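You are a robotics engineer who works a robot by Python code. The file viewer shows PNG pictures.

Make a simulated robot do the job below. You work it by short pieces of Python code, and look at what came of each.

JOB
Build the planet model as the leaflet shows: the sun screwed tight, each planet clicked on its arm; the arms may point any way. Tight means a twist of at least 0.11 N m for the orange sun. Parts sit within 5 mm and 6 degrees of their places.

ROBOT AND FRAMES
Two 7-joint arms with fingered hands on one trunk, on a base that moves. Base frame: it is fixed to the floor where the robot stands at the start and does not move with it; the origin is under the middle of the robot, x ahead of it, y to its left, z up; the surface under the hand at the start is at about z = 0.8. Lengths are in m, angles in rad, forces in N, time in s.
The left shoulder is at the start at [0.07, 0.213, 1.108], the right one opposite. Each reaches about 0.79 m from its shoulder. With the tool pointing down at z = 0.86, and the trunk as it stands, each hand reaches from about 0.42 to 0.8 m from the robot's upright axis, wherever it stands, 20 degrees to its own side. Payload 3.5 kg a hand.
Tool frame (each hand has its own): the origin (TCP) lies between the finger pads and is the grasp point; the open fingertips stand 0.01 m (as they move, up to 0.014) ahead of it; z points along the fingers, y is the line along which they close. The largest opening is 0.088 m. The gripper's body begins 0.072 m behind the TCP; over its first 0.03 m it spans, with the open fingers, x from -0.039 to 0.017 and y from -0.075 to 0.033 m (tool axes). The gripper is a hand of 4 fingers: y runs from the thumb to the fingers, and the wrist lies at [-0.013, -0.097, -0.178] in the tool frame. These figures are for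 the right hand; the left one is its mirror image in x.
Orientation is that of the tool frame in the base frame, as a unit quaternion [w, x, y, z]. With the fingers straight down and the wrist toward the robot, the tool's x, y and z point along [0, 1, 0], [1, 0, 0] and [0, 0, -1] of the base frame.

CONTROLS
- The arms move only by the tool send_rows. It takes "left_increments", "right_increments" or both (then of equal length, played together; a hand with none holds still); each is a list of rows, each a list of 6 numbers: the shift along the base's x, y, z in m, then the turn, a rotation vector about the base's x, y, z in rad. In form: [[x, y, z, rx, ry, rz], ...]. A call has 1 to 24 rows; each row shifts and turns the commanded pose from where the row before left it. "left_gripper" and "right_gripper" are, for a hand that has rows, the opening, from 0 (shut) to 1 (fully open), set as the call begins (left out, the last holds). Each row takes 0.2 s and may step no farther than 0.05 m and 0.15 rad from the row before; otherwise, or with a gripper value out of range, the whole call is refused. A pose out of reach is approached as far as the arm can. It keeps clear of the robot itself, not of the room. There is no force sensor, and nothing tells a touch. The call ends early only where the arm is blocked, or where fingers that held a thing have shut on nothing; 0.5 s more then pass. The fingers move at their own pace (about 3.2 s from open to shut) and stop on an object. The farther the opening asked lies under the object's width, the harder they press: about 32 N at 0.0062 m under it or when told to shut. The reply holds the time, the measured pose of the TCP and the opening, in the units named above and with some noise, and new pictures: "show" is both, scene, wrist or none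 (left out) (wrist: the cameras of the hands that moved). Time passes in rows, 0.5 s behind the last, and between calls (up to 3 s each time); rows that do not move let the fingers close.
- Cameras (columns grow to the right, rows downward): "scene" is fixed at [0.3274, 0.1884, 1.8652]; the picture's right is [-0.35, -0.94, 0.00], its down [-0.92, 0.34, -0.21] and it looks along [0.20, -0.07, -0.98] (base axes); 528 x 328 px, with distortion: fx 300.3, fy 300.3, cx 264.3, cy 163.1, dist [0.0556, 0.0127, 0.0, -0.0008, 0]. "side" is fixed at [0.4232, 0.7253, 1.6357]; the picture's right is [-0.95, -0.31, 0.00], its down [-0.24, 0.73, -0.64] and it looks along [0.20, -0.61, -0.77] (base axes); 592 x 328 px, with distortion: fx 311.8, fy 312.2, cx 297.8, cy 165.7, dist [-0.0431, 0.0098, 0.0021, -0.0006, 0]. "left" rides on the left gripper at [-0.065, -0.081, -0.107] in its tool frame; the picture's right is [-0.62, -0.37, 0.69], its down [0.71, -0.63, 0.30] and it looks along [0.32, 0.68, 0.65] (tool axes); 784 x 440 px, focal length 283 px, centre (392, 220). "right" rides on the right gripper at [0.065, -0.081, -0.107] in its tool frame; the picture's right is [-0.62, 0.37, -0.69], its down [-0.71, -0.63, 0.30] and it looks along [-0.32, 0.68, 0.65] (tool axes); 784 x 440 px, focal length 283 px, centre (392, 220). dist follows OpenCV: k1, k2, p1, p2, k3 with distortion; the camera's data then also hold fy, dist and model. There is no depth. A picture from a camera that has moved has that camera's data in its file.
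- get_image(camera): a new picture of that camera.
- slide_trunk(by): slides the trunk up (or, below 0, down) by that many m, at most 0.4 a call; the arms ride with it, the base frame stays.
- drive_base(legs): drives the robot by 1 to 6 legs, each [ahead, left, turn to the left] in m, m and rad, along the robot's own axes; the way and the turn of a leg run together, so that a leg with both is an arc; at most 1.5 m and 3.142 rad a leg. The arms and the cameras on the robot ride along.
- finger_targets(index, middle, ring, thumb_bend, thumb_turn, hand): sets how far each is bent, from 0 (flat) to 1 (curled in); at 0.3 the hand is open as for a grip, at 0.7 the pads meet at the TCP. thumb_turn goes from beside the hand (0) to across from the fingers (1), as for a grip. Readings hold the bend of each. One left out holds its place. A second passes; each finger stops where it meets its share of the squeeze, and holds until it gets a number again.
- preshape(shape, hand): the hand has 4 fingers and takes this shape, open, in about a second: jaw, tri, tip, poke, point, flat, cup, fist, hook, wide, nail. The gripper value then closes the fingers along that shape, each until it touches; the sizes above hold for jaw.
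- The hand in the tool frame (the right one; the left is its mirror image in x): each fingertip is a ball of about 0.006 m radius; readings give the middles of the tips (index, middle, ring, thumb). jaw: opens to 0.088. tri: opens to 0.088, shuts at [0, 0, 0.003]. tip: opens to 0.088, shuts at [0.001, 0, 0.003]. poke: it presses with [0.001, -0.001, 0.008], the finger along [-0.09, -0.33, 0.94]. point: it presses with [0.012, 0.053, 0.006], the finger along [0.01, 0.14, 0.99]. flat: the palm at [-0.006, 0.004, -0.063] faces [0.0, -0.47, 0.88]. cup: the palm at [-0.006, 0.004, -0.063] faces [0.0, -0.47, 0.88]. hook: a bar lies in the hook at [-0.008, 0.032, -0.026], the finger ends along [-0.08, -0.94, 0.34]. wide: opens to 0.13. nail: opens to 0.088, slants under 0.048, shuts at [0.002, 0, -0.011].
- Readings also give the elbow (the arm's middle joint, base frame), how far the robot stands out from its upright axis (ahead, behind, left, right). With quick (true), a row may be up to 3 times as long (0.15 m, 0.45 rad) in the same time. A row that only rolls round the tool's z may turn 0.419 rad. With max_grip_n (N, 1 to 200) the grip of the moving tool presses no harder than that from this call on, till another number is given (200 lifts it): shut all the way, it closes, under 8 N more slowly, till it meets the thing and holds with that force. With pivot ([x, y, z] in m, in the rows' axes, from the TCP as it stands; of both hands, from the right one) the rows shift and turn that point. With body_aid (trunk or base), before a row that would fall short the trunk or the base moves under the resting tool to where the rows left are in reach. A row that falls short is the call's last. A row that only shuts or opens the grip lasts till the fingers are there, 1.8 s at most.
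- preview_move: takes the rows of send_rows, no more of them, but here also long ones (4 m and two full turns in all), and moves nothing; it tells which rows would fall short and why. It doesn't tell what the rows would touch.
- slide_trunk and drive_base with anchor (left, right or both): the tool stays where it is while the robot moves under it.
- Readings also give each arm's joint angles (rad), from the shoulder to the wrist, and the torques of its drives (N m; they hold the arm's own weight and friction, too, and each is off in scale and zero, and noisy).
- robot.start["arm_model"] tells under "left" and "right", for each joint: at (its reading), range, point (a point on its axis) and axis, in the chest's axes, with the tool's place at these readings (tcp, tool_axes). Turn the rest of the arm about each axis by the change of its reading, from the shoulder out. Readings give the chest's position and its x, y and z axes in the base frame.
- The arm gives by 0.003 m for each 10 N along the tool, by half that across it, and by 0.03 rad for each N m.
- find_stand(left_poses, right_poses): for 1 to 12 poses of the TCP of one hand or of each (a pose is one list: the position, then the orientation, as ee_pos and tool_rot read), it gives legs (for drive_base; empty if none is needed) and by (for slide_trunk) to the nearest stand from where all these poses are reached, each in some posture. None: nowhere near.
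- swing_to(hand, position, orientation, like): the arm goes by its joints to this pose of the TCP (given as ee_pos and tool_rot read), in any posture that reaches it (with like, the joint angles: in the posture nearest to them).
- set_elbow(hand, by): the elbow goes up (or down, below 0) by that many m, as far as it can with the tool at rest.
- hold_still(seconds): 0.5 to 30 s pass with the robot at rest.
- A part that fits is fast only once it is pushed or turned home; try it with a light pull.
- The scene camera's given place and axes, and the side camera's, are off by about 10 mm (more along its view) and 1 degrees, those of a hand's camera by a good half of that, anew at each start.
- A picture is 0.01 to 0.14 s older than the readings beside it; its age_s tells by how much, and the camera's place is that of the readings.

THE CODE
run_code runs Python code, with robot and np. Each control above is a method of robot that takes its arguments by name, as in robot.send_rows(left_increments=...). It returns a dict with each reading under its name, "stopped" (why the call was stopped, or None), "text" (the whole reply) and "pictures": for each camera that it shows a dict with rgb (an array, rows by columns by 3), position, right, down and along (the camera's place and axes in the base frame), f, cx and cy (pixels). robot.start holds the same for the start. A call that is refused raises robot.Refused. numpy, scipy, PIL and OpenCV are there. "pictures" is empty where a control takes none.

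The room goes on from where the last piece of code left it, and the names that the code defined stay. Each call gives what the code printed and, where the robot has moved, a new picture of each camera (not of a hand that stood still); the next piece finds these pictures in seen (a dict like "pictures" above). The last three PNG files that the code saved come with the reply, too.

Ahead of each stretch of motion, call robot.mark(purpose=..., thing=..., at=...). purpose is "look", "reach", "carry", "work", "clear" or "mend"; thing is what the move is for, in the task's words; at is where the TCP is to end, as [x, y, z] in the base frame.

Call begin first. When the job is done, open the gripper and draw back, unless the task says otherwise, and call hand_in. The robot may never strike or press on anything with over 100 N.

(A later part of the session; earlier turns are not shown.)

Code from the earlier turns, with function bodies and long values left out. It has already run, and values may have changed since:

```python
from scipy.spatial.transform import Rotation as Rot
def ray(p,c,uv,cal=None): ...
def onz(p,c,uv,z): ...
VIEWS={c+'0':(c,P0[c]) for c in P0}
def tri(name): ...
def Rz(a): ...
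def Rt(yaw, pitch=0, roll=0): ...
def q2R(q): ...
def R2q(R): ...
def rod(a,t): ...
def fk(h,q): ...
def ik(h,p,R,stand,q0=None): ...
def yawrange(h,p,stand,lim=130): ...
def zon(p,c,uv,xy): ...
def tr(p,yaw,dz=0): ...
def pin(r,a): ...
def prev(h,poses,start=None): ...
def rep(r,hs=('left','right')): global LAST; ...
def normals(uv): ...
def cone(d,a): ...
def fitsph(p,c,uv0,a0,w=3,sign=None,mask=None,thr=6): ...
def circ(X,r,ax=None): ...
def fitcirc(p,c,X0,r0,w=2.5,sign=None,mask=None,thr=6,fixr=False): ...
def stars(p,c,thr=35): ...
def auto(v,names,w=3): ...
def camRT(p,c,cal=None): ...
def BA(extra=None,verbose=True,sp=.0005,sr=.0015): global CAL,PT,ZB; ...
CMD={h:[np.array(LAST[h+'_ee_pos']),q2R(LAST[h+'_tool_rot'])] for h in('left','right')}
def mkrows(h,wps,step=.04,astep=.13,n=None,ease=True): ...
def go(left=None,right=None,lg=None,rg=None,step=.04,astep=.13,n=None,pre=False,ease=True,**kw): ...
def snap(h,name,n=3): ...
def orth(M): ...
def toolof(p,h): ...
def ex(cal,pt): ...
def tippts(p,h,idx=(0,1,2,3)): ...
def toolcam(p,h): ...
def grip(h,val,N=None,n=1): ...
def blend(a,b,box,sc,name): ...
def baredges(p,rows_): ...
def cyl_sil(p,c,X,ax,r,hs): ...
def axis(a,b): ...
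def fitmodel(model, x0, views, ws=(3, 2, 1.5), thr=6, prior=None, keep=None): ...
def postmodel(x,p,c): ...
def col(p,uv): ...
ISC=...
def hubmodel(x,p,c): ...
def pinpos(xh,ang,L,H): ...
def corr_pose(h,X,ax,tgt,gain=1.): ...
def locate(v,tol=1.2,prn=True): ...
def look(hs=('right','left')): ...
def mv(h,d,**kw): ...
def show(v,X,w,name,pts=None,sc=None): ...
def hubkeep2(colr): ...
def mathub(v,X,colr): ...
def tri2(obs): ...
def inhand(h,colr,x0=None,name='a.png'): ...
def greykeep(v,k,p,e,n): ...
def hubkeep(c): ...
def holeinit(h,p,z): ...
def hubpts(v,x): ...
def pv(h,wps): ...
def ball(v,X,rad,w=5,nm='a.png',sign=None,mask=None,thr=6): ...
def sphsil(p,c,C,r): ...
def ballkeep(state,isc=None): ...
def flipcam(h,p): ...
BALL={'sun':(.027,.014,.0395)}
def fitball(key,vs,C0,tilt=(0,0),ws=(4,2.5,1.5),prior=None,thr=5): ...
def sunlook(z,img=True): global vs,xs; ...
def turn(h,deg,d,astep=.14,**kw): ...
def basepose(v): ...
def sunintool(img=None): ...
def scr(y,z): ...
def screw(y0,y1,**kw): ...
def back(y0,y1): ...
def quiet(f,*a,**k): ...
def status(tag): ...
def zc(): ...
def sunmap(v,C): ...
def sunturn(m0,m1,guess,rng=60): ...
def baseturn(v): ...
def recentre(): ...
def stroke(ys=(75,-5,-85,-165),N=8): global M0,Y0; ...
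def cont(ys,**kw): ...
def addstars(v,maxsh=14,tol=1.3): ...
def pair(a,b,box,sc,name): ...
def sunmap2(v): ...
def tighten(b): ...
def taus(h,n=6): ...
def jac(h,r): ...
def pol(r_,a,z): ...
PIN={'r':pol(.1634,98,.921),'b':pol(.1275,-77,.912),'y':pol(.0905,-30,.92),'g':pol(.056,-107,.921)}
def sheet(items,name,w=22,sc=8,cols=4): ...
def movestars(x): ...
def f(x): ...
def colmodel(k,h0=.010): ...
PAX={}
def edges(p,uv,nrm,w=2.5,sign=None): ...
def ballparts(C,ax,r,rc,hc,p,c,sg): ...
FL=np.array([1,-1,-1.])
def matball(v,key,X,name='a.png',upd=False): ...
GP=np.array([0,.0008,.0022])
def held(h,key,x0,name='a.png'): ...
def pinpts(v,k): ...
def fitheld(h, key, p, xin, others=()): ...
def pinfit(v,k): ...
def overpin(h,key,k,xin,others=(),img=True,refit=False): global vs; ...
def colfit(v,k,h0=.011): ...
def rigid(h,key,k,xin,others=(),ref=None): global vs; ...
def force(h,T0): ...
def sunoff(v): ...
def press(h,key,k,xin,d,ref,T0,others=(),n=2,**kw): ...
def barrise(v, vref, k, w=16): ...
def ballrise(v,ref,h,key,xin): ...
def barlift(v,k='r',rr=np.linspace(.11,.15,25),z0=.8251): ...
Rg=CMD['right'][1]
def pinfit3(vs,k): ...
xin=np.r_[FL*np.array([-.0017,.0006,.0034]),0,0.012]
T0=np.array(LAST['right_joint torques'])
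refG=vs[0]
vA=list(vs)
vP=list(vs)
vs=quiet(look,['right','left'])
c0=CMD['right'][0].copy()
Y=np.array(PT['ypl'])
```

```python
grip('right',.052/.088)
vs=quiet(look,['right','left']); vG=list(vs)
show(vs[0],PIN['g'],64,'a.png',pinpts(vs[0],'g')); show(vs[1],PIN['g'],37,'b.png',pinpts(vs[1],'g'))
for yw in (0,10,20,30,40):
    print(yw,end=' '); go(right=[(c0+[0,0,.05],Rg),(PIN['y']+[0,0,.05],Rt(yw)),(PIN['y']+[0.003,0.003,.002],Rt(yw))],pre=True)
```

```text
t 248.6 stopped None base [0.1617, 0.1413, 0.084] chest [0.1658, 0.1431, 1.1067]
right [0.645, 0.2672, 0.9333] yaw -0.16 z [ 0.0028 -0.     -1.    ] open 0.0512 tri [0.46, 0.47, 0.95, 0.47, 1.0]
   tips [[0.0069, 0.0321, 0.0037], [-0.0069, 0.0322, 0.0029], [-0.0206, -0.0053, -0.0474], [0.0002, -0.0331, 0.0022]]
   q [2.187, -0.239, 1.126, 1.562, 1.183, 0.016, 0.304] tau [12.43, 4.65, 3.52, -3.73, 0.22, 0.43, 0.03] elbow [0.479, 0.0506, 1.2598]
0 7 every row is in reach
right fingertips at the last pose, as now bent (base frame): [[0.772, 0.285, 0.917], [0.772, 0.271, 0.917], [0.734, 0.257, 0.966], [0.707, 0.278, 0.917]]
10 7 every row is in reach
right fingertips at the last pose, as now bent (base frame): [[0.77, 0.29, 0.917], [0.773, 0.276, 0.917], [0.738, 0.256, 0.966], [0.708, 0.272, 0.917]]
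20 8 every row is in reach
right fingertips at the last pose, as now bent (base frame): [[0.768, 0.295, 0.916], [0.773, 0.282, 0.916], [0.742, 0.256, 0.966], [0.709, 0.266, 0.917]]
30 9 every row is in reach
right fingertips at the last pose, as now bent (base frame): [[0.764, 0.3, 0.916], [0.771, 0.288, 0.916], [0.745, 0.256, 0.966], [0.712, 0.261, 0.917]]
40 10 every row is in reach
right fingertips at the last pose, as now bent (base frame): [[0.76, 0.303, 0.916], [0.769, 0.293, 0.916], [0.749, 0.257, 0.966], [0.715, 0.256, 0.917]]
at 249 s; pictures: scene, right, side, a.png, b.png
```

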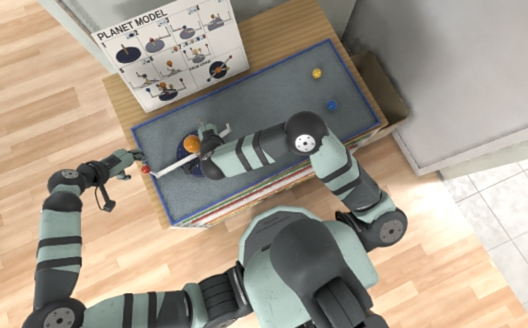

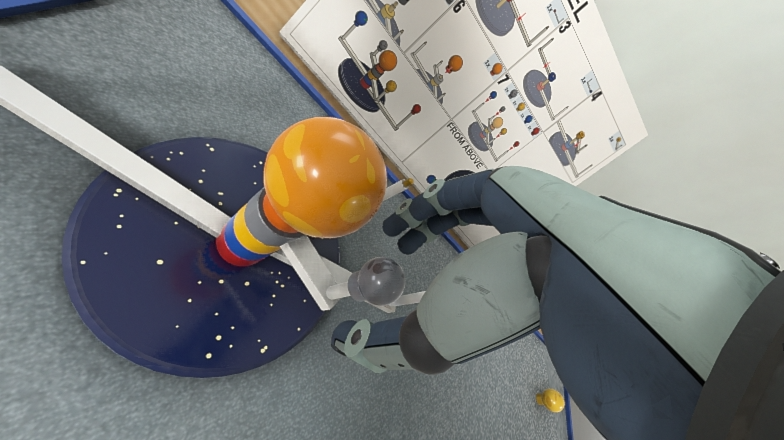

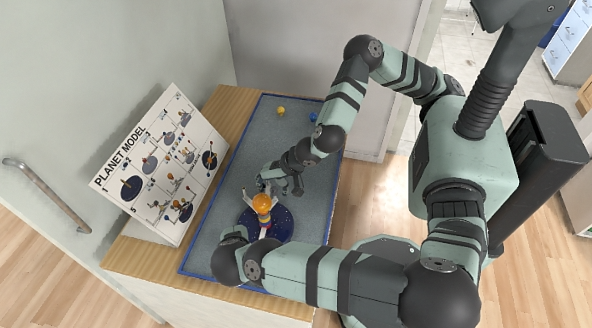

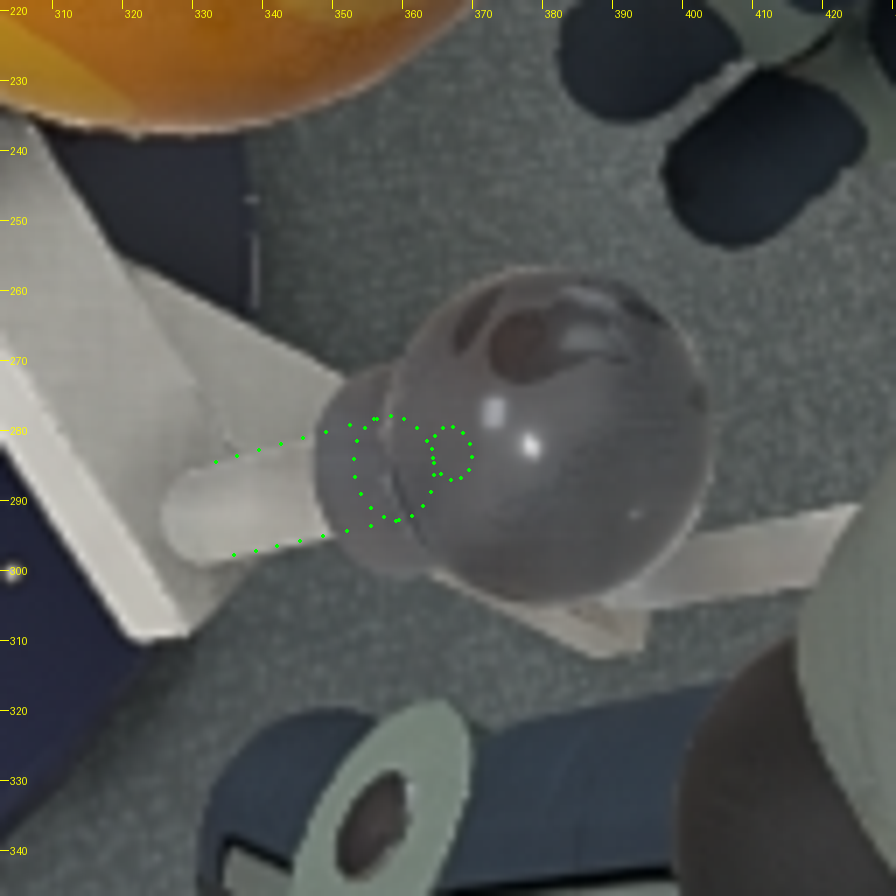

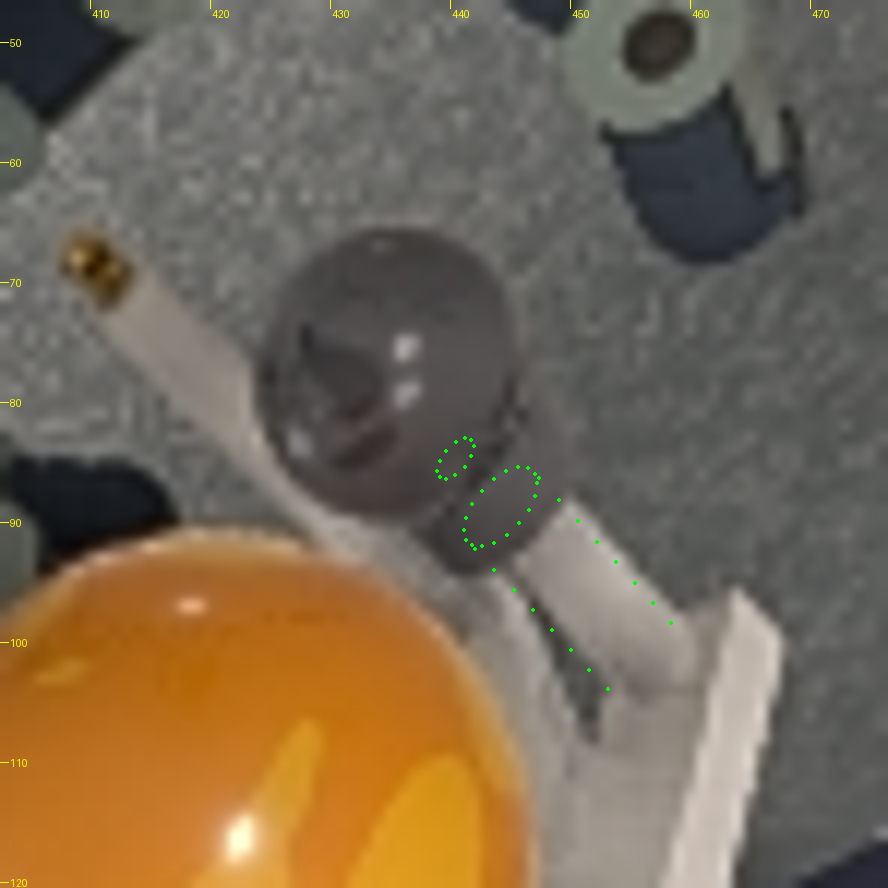

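```python
x,E=fitball('gpl',vG,PIN['g']+[0,0,.011]); print('grey seat',(x[:3]-BALL['gpl'][2]*axis(*x[3:])-PIN['g'])*1000)
for yw in (0,20,30):
  for e in (.02,.04):
    print(yw,e,robot.preview_move(right_increments=mkrows('right',[(c0+[0,0,.05],Rg),(PIN['y']+[0,0,.05],Rt(yw)),(PIN['y']+[e*.8,e*.6,.01],Rt(yw))],.04,.13,None,True))['text'][:60].split('\n')[0])
c0=CMD['right'][0].copy(); Y=np.array(PT['ypl']); Y[2]=.8297
robot.mark(purpose='reach',thing='yellow planet',at=list(map(float,Y+[0,0,.002])))
go(right=[(c0+[0,0,.028],Rg),(c0+[.003,-.018,.05],Rg),(np.array([.70,.12,.985]),Rg),(Y+[-.01,.04,.10],Rt(0)),(Y+[0,0,.045],Rt(0))],step=.035)
BALL['ypl']=(.016,.0081,.022); ISC['ypl']=None
snap('right','hovY'); d=matball('hovY','ypl',Y)
```

```text
fit n 230 med 0.37 x [ 0.6461  0.2674  0.9302  0.0255 -0.0038] sd [0.0001 0.0001 0.0001 0.0074 0.007 ]
  bottom [0.6456 0.2674 0.9123]
grey seat [-0.3515 -0.2742 -7.2858]
0 0.02 every row is in reach
0 0.04 every row is in reach
20 0.02 every row is in reach
20 0.04 every row is in reach
30 0.02 every row is in reach
30 0.04 every row is in reach
rows 18
t 253.3 stopped None base [0.1617, 0.1412, 0.084] chest [0.1656, 0.1387, 1.1072]
right [0.793, -0.1786, 0.8746] yaw -0.16 z [ 0.0014  0.0014 -1.    ] open 0.0513 tri [0.46, 0.47, 0.95, 0.47, 1.0]
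   tips [[0.0069, 0.0321, 0.0037], [-0.0069, 0.0322, 0.0029], [-0.0206, -0.0053, -0.0474], [0.0002, -0.0314, 0.0029]]
   q [2.11, 0.88, 0.675, 1.506, 0.62, 0.058, -0.846] tau [12.83, -4.31, 5.31, -2.55, -0.63, 0.33, 0.08] elbow [0.458, -0.2644, 1.1899]
   err right [ 1.1739 -0.3313 -0.1   ] [ 0.0014 -0.0014 -0.0028]
fit n 103 med 0.27 x [-0.0017  0.0009 -0.0448  0.016   0.0081  0.022 ] sd [0.0001 0.0001 0.     0.     0.     0.    ]
fit n 100 med 0.12 x [-0.0019  0.0007 -0.0448  0.0161  0.0086  0.0221] sd [0.0001 0.0001 0.     0.     0.0002 0.0004]
in tool [-0.0019 -0.0007  0.0448] world [ 0.792  -0.1796  0.8297] tool z 0.8744329803141615 0.8746
at 253 s; pictures: scene, right, side, a.png
```

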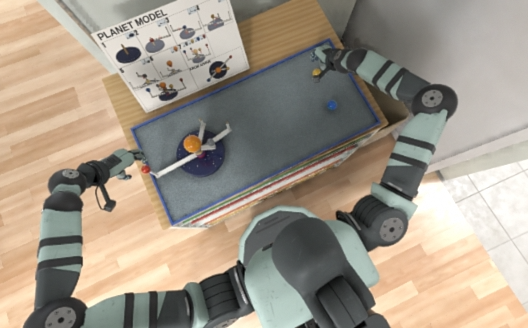

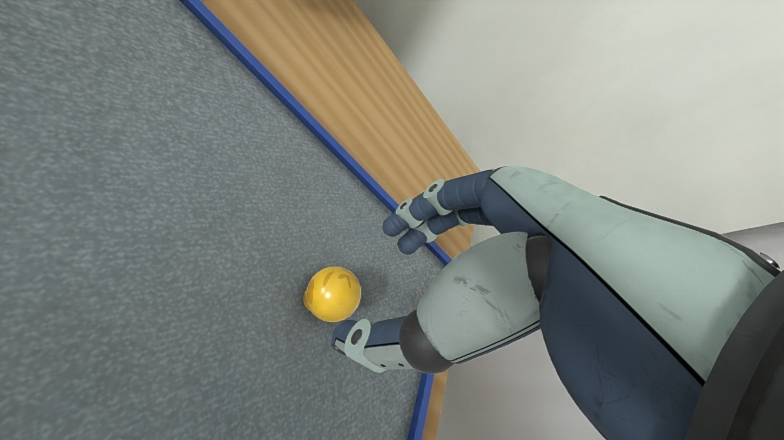

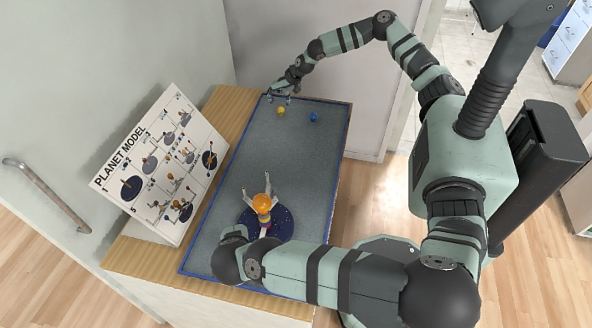

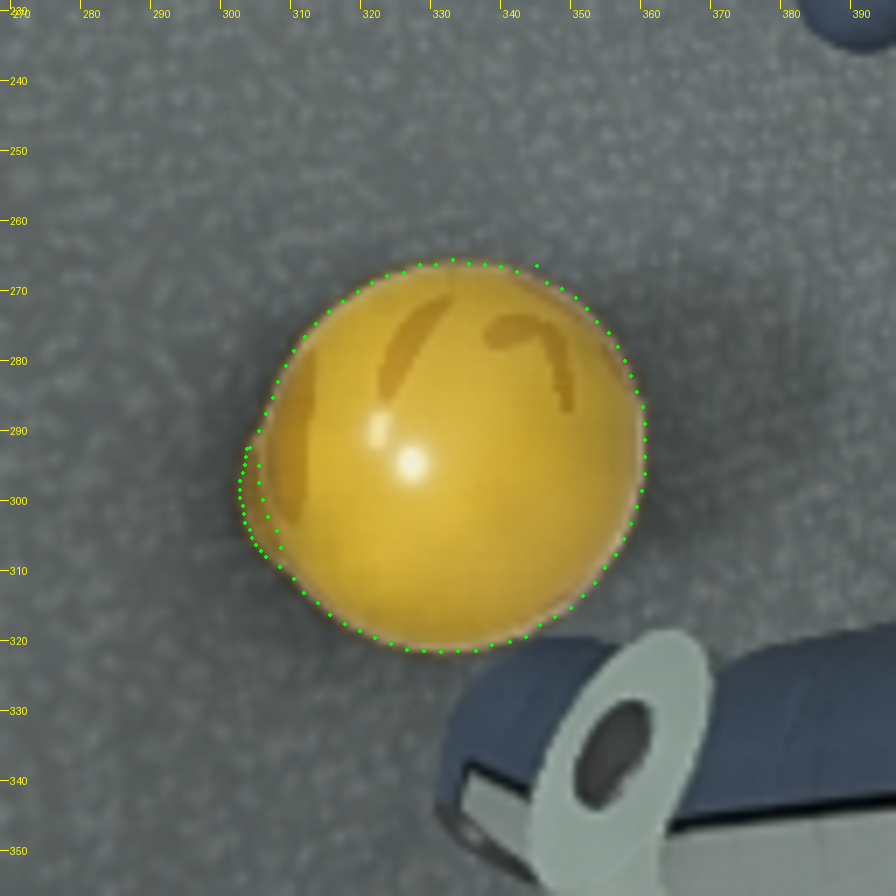

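```python
c0=CMD['right'][0].copy(); Rg=CMD['right'][1]; dd=d-Rg@GP; Y=np.array([.792,-.1796,.8297])
go(right=[(c0+dd*[1,1,.4],Rg),(c0+dd,Rg)],step=.012)
snap('right','tmp'); d=matball('tmp','ypl',Y,upd=True); print(BALL['ypl'], LAST['right_fingertips'])
```

```text
rows 6
t 254.9 stopped None base [0.1617, 0.1412, 0.084] chest [0.1656, 0.1386, 1.1072]
right [0.7913, -0.1826, 0.8322] yaw -0.16 z [ 0.0014  0.0014 -1.    ] open 0.0513 tri [0.46, 0.47, 0.95, 0.47, 1.0]
   tips [[0.0069, 0.0321, 0.0037], [-0.0069, 0.0322, 0.0029], [-0.0206, -0.0053, -0.0474], [0.0002, -0.0314, 0.0029]]
   q [2.007, 0.874, 0.654, 1.484, 0.518, 0.099, -0.853] tau [13.31, -3.29, 4.81, -2.49, -0.75, 0.3, 0.04] elbow [0.4607, -0.2654, 1.1718]
   err right [ 0.9484 -2.5771  0.1161] [ 0.0014 -0.0014 -0.0028]
fit n 119 med 0.38 x [ 0.0005 -0.0011 -0.0032  0.016   0.0081  0.022 ] sd [0.0001 0.0001 0.     0.     0.     0.    ]
fit n 115 med 0.1 x [ 0.0002 -0.0015 -0.0032  0.0162  0.0083  0.0229] sd [0.     0.0001 0.     0.     0.0001 0.0003]
in tool [0.0002 0.0015 0.0033] world [ 0.7929 -0.181   0.8297] tool z 0.8336985193289822 0.8322
(np.float64(0.016223447668950605), np.float64(0.008246160667272621), np.float64(0.022884216509036732)) [[0.0069, 0.0321, 0.0037], [-0.0069, 0.0322, 0.0029], [-0.0206, -0.0053, -0.0474], [0.0002, -0.0314, 0.0029]]
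at 255 s; pictures: scene, right, side, a.png
```

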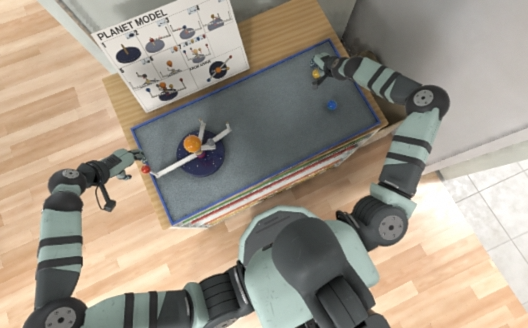

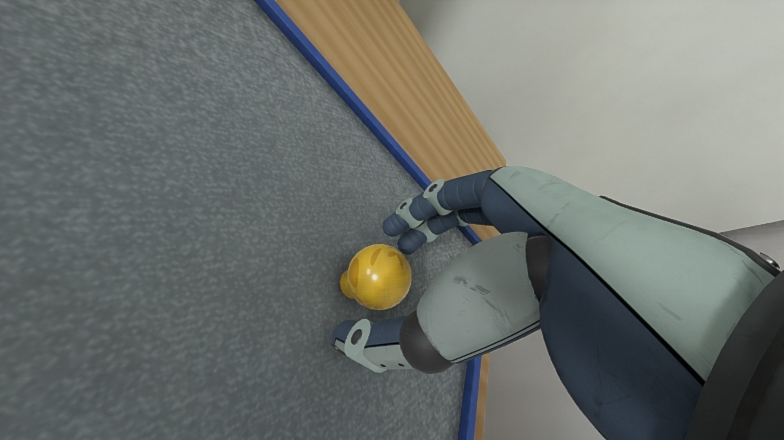

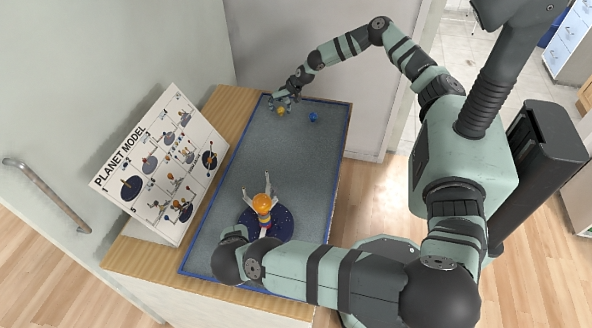

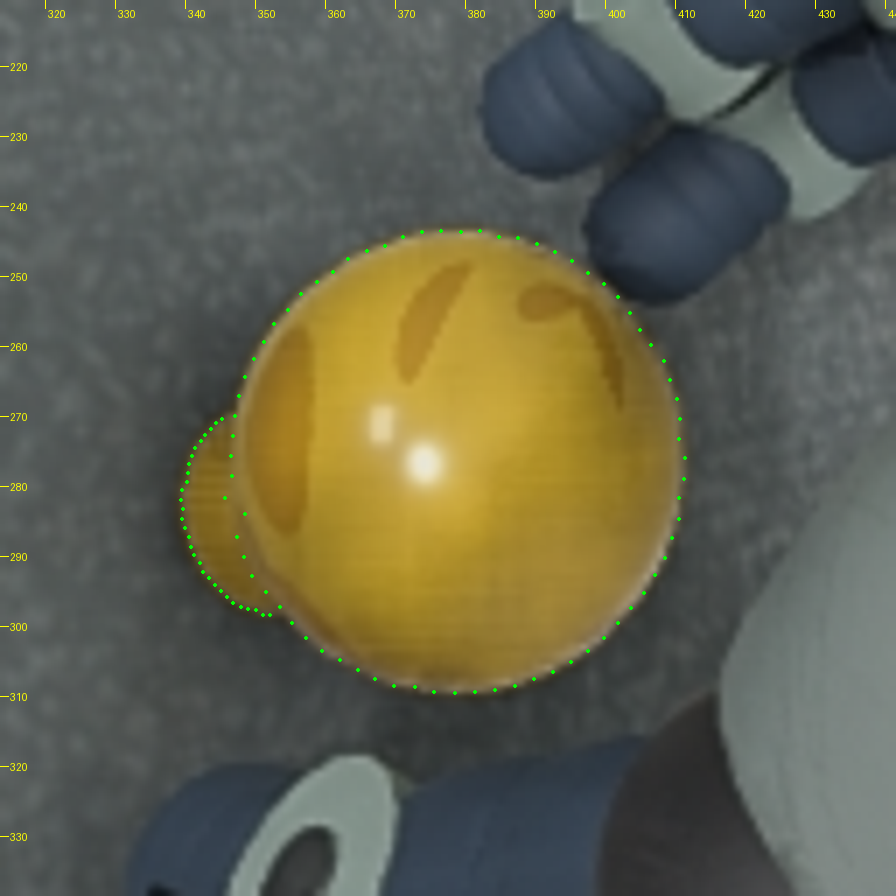

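```python
grip('right',0,7); xg=held('right','ypl',FL*np.array([.0002,.0015,.0033])); VIEWS['gripY']=VIEWS['tmp']
```

```text
t 256.8 stopped None base [0.1617, 0.1412, 0.084] chest [0.1656, 0.1386, 1.1071]
right [0.7912, -0.1825, 0.8323] yaw -0.16 z [ 0.0014  0.0014 -1.    ] open 0.0242 tri [0.6, 0.61, 0.97, 0.57, 1.0]
   tips [[0.007, 0.0162, 0.0033], [-0.0064, 0.0166, 0.0026], [-0.021, -0.0061, -0.0491], [0.0004, -0.0197, 0.0019]]
   q [2.007, 0.874, 0.654, 1.485, 0.518, 0.099, -0.853] tau [13.45, -3.28, 4.94, -2.23, -0.69, 0.24, 0.03] elbow [0.4607, -0.2654, 1.1718]
fit n 93 med 0.11 x [ 0.0003 -0.0007 -0.0021  0.008   0.0003] sd [0.0001 0.0002 0.0002 0.0047 0.0057]
  bottom [ 0.0001 -0.0007 -0.025 ]
held in tool [0.0003 0.0007 0.0021] tilt [ 0.008  -0.0003]
at 257 s; pictures: scene, right, side, a.png
```

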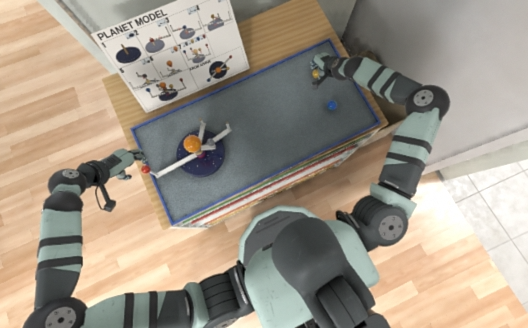

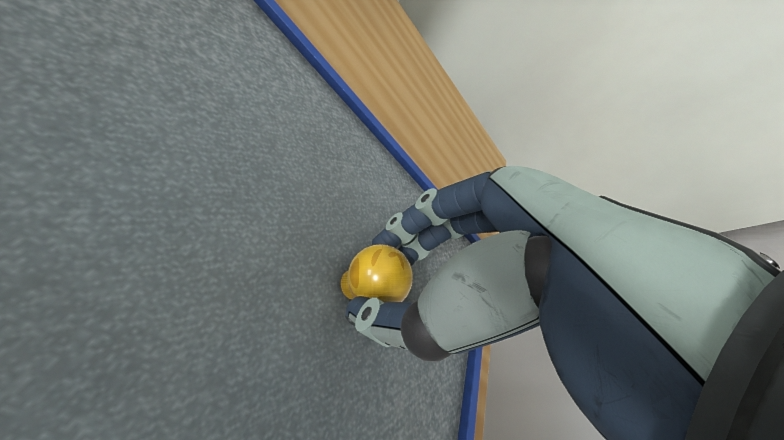

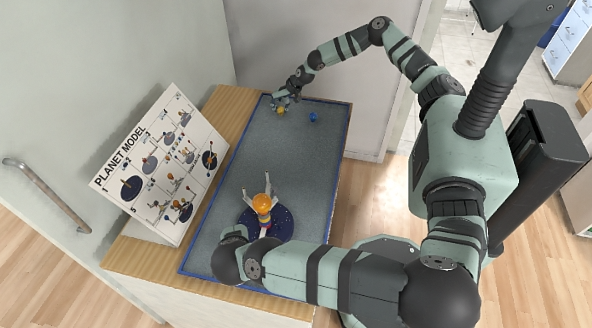

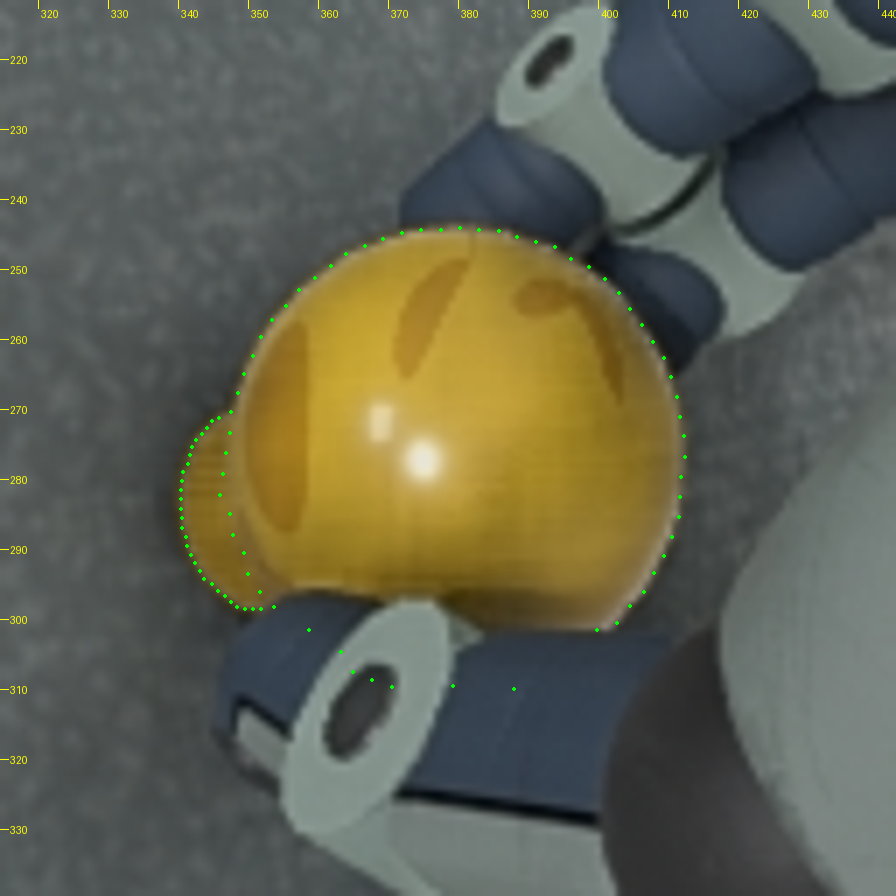

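```python
xin=np.r_[FL*np.array([-.0002,.0013,.003]),0,0]; BALL['ypl']=(.0162,.0083,.0225)
c0=CMD['right'][0].copy(); Ry=Rt(45); tgt=PIN['y']+[0,0,.040]-Ry@np.array([0,.0013,0])
robot.mark(purpose='carry',thing='yellow planet',at=list(map(float,PIN['y']+[0,0,.027])))
r=go(right=[(c0+[0,0,.02],Rg),(np.array([.785,-.15,.91]),Rt(3)),(np.array([.77,.05,.975]),Rt(22)),(np.array([.745,.24,.98]),Rt(42)),(tgt+[0,-.003,.008],Ry),(tgt,Ry)],step=.03)
if r:
    x,Bm,ax=overpin('right','ypl','y',xin,['left'],refit=False)
    xp,E=pinfit3(vs,'y')
```

```text
rows 20
t 262.0 stopped None base [0.1617, 0.1412, 0.084] chest [0.1657, 0.1412, 1.1075]
right [0.7364, 0.273, 0.9583] yaw 44.97 z [ 0.0037 -0.0015 -1.    ] open 0.0235 tri [0.6, 0.61, 1.0, 0.58, 1.0]
   tips [[0.007, 0.0162, 0.0033], [-0.0064, 0.0166, 0.0026], [-0.0214, -0.0036, -0.0547], [0.0004, -0.0197, 0.0019]]
   q [2.08, 0.0, 1.011, 1.288, 0.627, -0.211, -0.763] tau [15.72, 2.58, 4.54, -4.25, -0.56, 0.24, 0.02] elbow [0.5131, -0.0207, 1.2377]
   err right [ 0.0091 -1.7393  0.4391] [-0.0015 -0.0037 -0.0005]
stars [19, 33] [ 0.0004 -0.0003  0.0013  0.0006  0.0002 -0.0003]
fit n 200 med 0.32 x [ 0.737   0.2752  0.9567 -0.0184  0.008  -0.0003 -0.0001] sd [0.0001 0.0001 0.0001 0.006  0.0056 0.     0.0001]
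in tool [ 0.7919 -0.1739  1.4882] tilt [ 0.0164 -0.0034]
>>> bottom - pin top (mm) [ 0.1308 -0.6735 16.3269] tilt [-0.0273  0.0354] tau [15.72, 2.58, 4.54, -4.25, -0.56, 0.24, 0.02]
fit n 123 med 0.12 x [ 0.7367  0.2759  0.9193 -0.014  -0.0227] sd [0.0002 0.0001 0.0002 0.0087 0.0039]
pin shift [-0.61    0.2656  1.3994] tilt [-0.014  -0.0227]
at 262 s; pictures: scene, right, side, a.png, b.png
```

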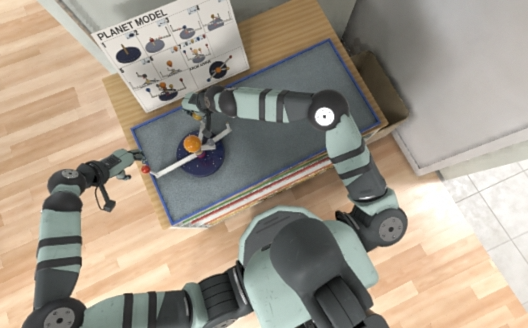

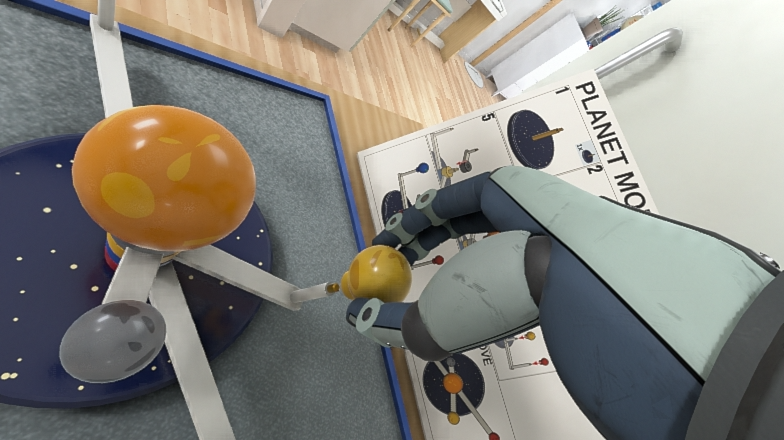

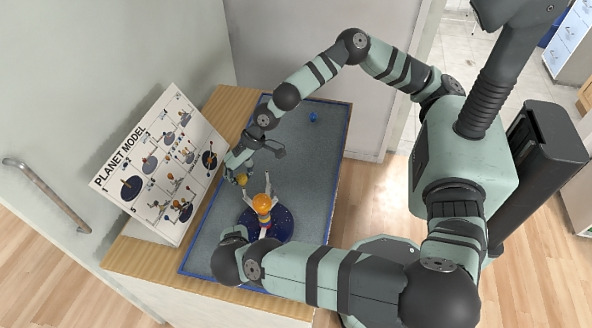

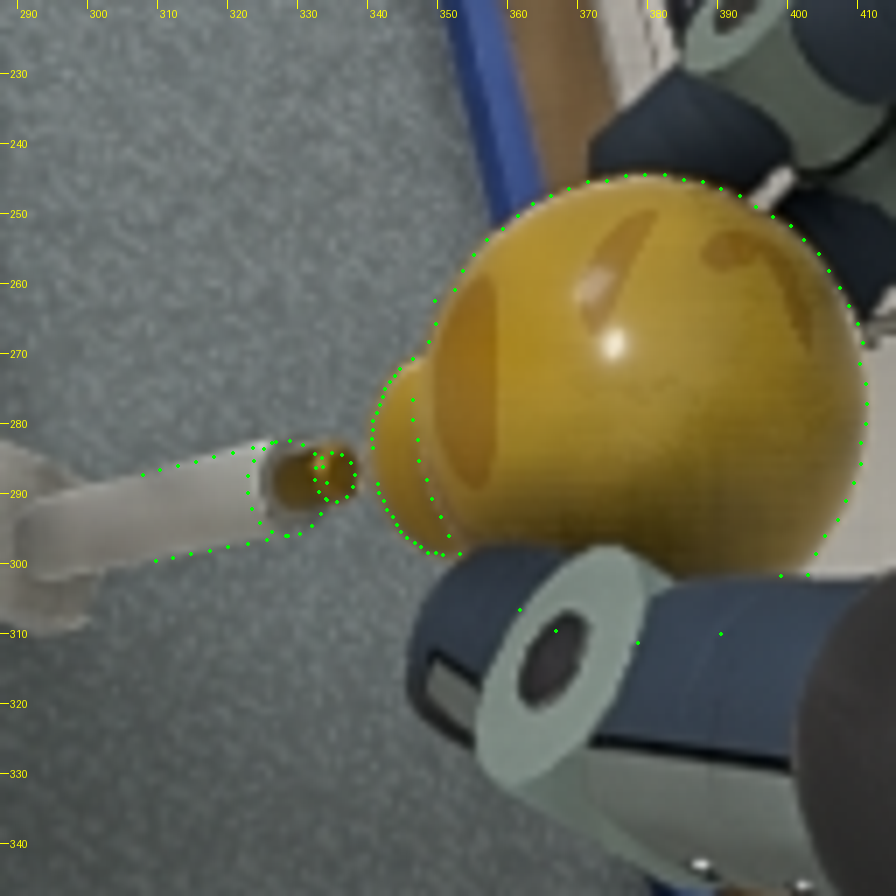

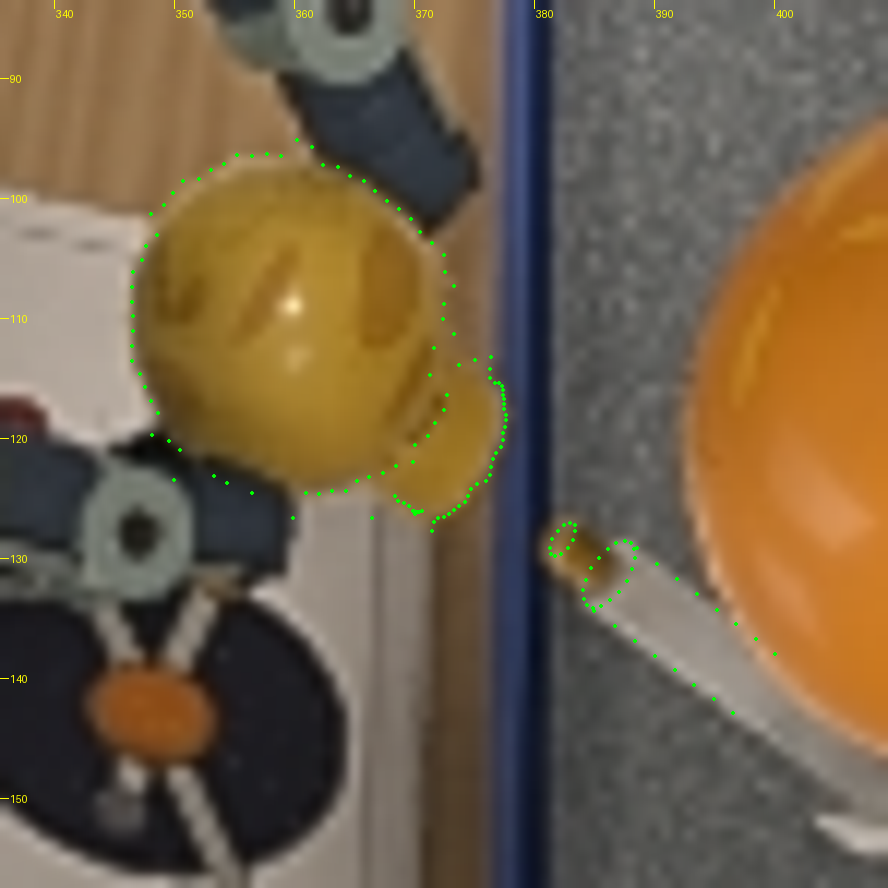

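```python
PIN['y']=xp[:3]*.75+PIN['y']*.25; PAX['y']=axis(-.003,-.025)
xin=np.r_[FL*np.array([.0006,.0001,.0018]),.012,.002]
Ry=Rot.from_rotvec([.025,.008,0]).as_matrix()@Rt(45)
go(right=[(CMD['right'][0]+[-.0005,.0003,-.0127],Ry)],n=3)
x,Bm,ax=overpin('right','ypl','y',xin,['left'])
print([colfit(v,'y',.015)*1000 for v in vs])
```

```text
rows 3
t 263.1 stopped None base [0.1617, 0.1412, 0.084] chest [0.1657, 0.1404, 1.1096]
right [0.7369, 0.2735, 0.9465] yaw 44.81 z [-0.0089  0.0254 -0.9996] open 0.0235 tri [0.6, 0.61, 1.0, 0.58, 1.0]
   tips [[0.007, 0.0162, 0.0033], [-0.0064, 0.0166, 0.0026], [-0.0214, -0.0036, -0.0547], [0.0004, -0.0197, 0.0019]]
   q [2.032, 0.026, 1.04, 1.293, 0.627, -0.175, -0.787] tau [15.51, 2.27, 4.49, -3.13, -0.77, 0.31, 0.02] elbow [0.517, -0.0253, 1.2258]
   err right [ 1.0091 -1.5393  1.3391] [ 0.0004  0.001  -0.0031]
stars [17, 32] [-0.0009  0.0003  0.0007  0.0011 -0.0003 -0.0009]
fit n 203 med 0.22 x [ 0.7372  0.2751  0.9435 -0.0082 -0.0182 -0.0002 -0.0002] sd [0.0001 0.0001 0.0001 0.0058 0.0056 0.     0.0001]
in tool [0.5648 0.0518 1.9572] tilt [ 0.0185 -0.0056]
>>> bottom - pin top (mm) [ 0.5024 -0.3452  2.097 ] tilt [-0.0052  0.0068] tau [15.51, 2.27, 4.49, -3.13, -0.77, 0.31, 0.02]
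[array([-0.1669, -0.0871]), array([0.1019, 0.0878])]
at 263 s; pictures: scene, right, side, a.png, b.png
```

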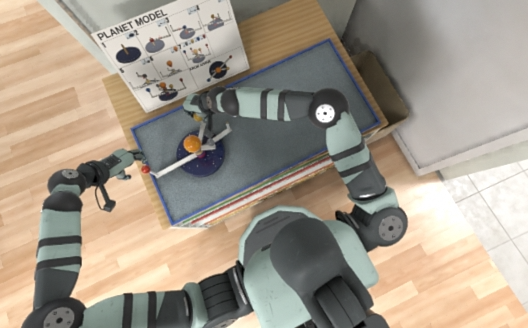

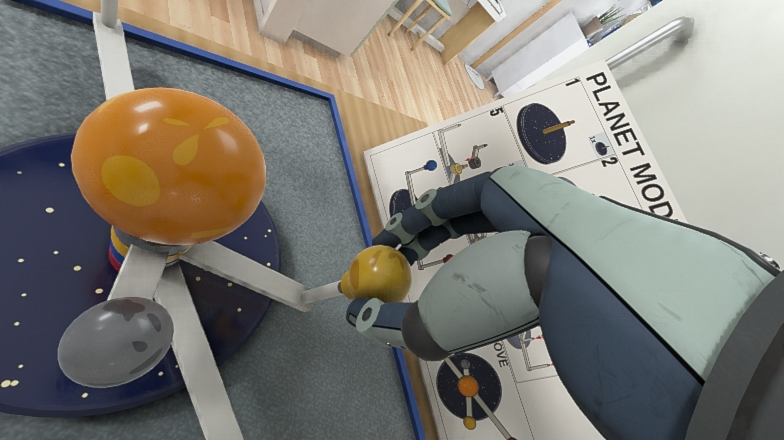

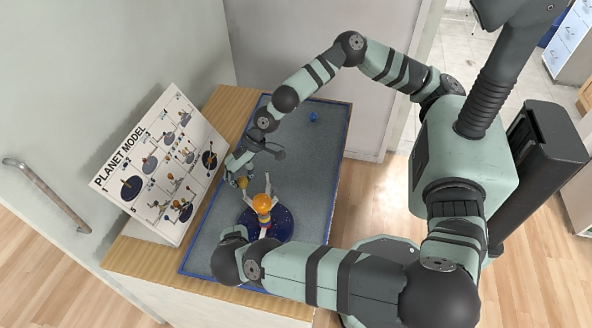

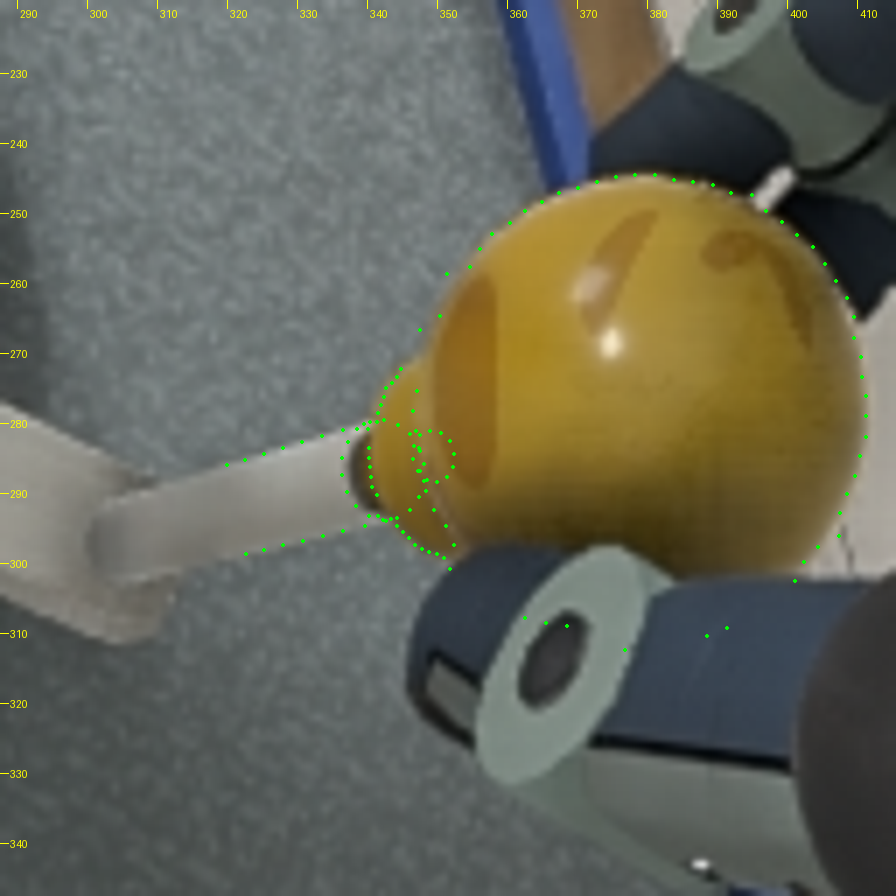

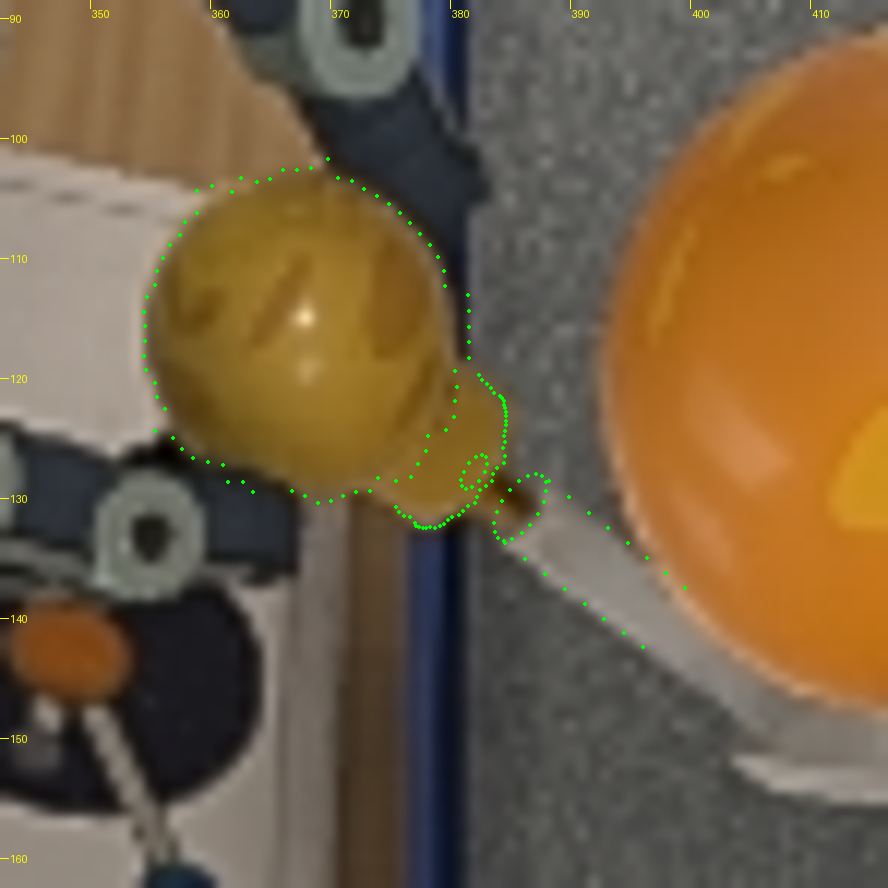

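```python
xin=np.r_[FL*np.array([.00056,.00005,.00195]),.017,.004]
T0=np.array(LAST['right_joint torques']); refY=vs[0]
robot.mark(purpose='work',thing='yellow planet',at=list(map(float,PIN['y']+[0,0,.017])))
Bm=press('right','ypl','y',xin,[-.0005,.0004,-.005],refY,T0,['left'],3); print(ballrise(vs[0],refY,'right','ypl',xin))
```

```text
>>> stars [15, 32] bottom - pin top (mm) [ 0.25  0.54 -2.48] tilt [-0.0029  0.009 ] column shift [-2.88 -0.5 ] tau [14.82, 1.32, 4.1, -3.55, -0.6, 0.14, 0.08]
     F [-0.   0.  -1.1] err [ 2.  -1.9  0.1] sun [array([0.4, 0.3, 0.3]), array([0.2, 0.1, 0. ])] open 0.0235
(np.float64(0.14), array([ 0.2, -0. ]))
at 264 s; pictures: scene, right, side, a.png, b.png, c.png
```

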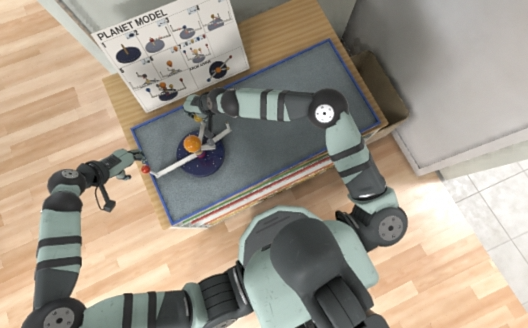

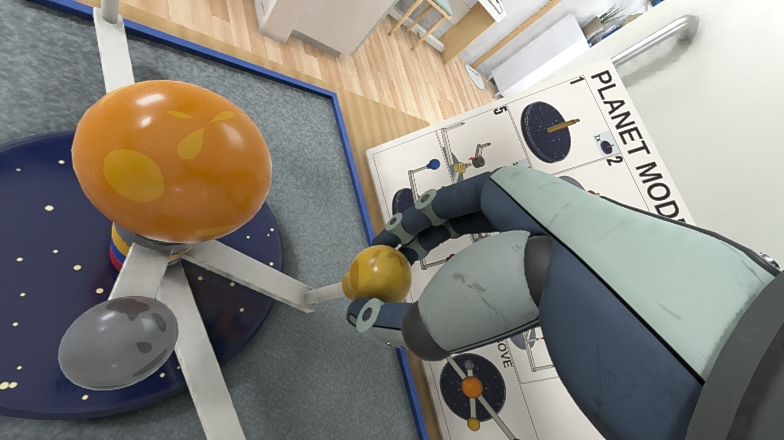

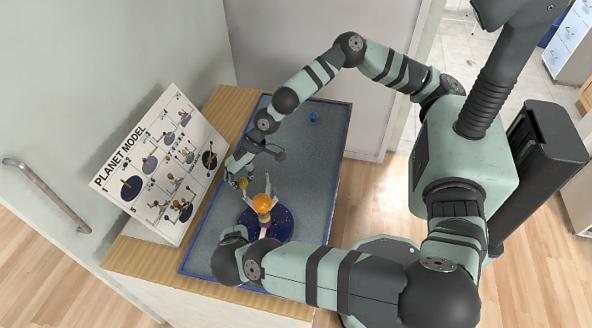

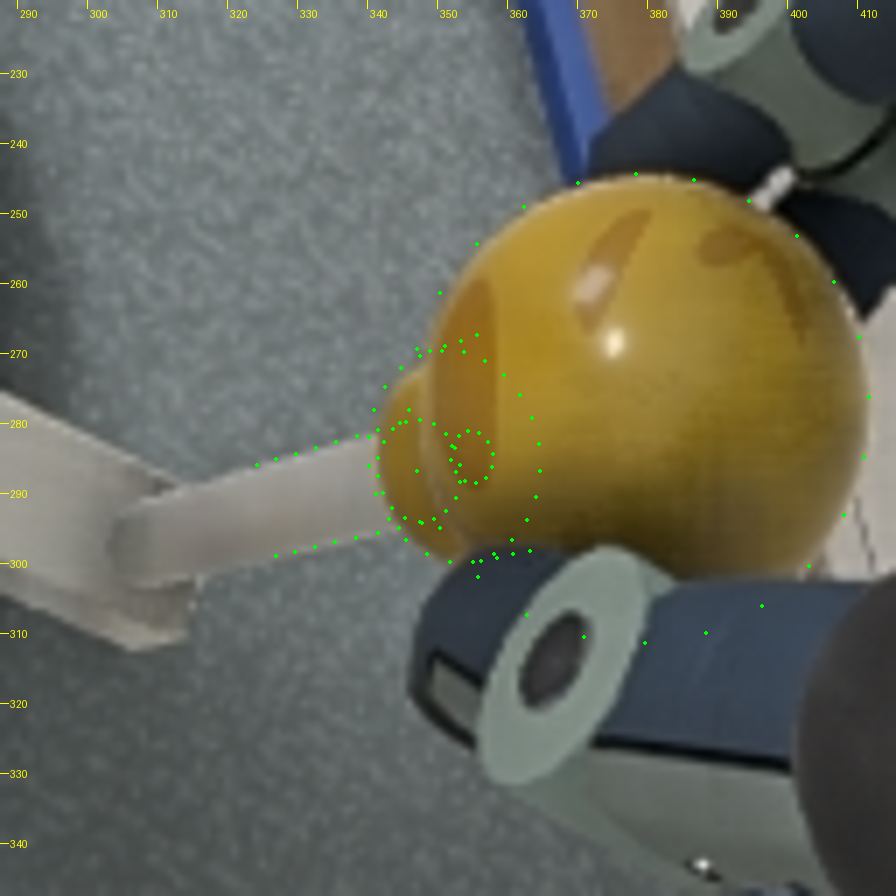

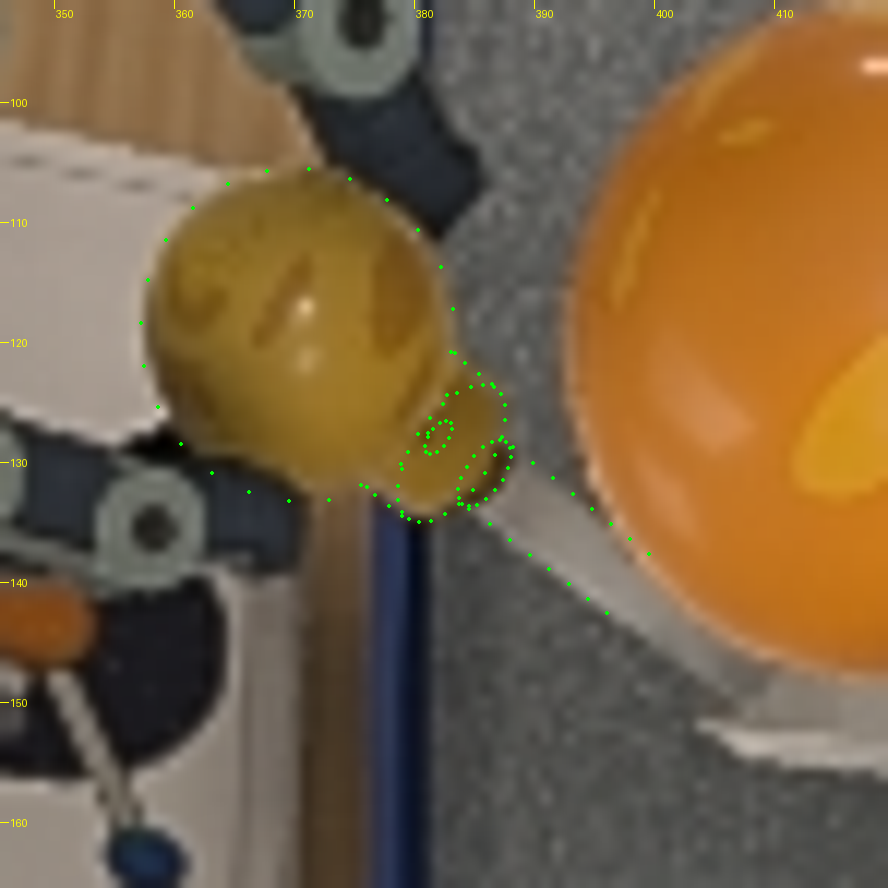

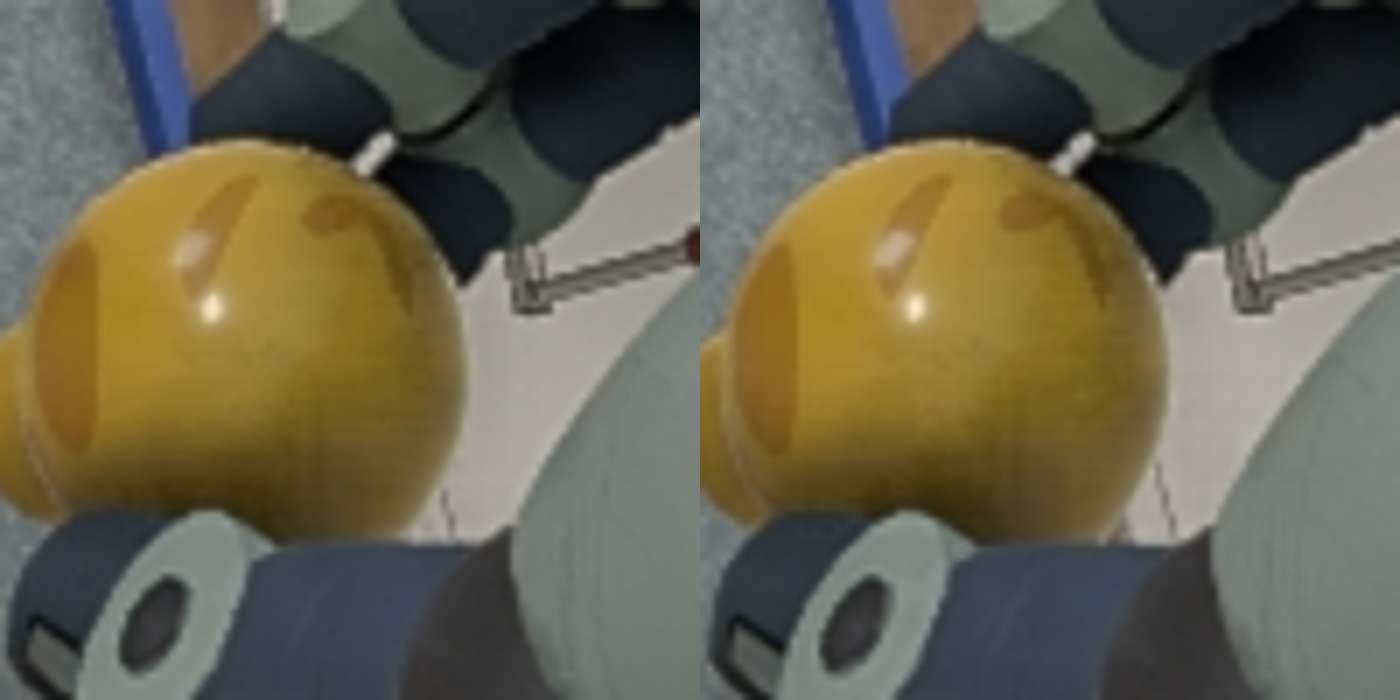

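```python
refYL='L'+refY[1:]
pair(refYL,vs[1],(360,105,430,175),10,'b.png'); pair(refY,vs[0],(280,245,380,345),7,'c.png')
def barl(v,k,z0,rr): return barlift(v,k,rr,z0)
for z0 in (.8655,.867,.8685):
    print(z0,[round(z0*1000+barl(v,'y',z0,np.linspace(.05,.082,25)),2) for v in (refY,vs[0])])
```

```text
0.8655 [np.float64(862.43), np.float64(861.01)]
0.867 [np.float64(861.82), np.float64(860.45)]
0.8685 [np.float64(861.32), np.float64(860.01)]
at 264 s; pictures: b.png, c.png
```

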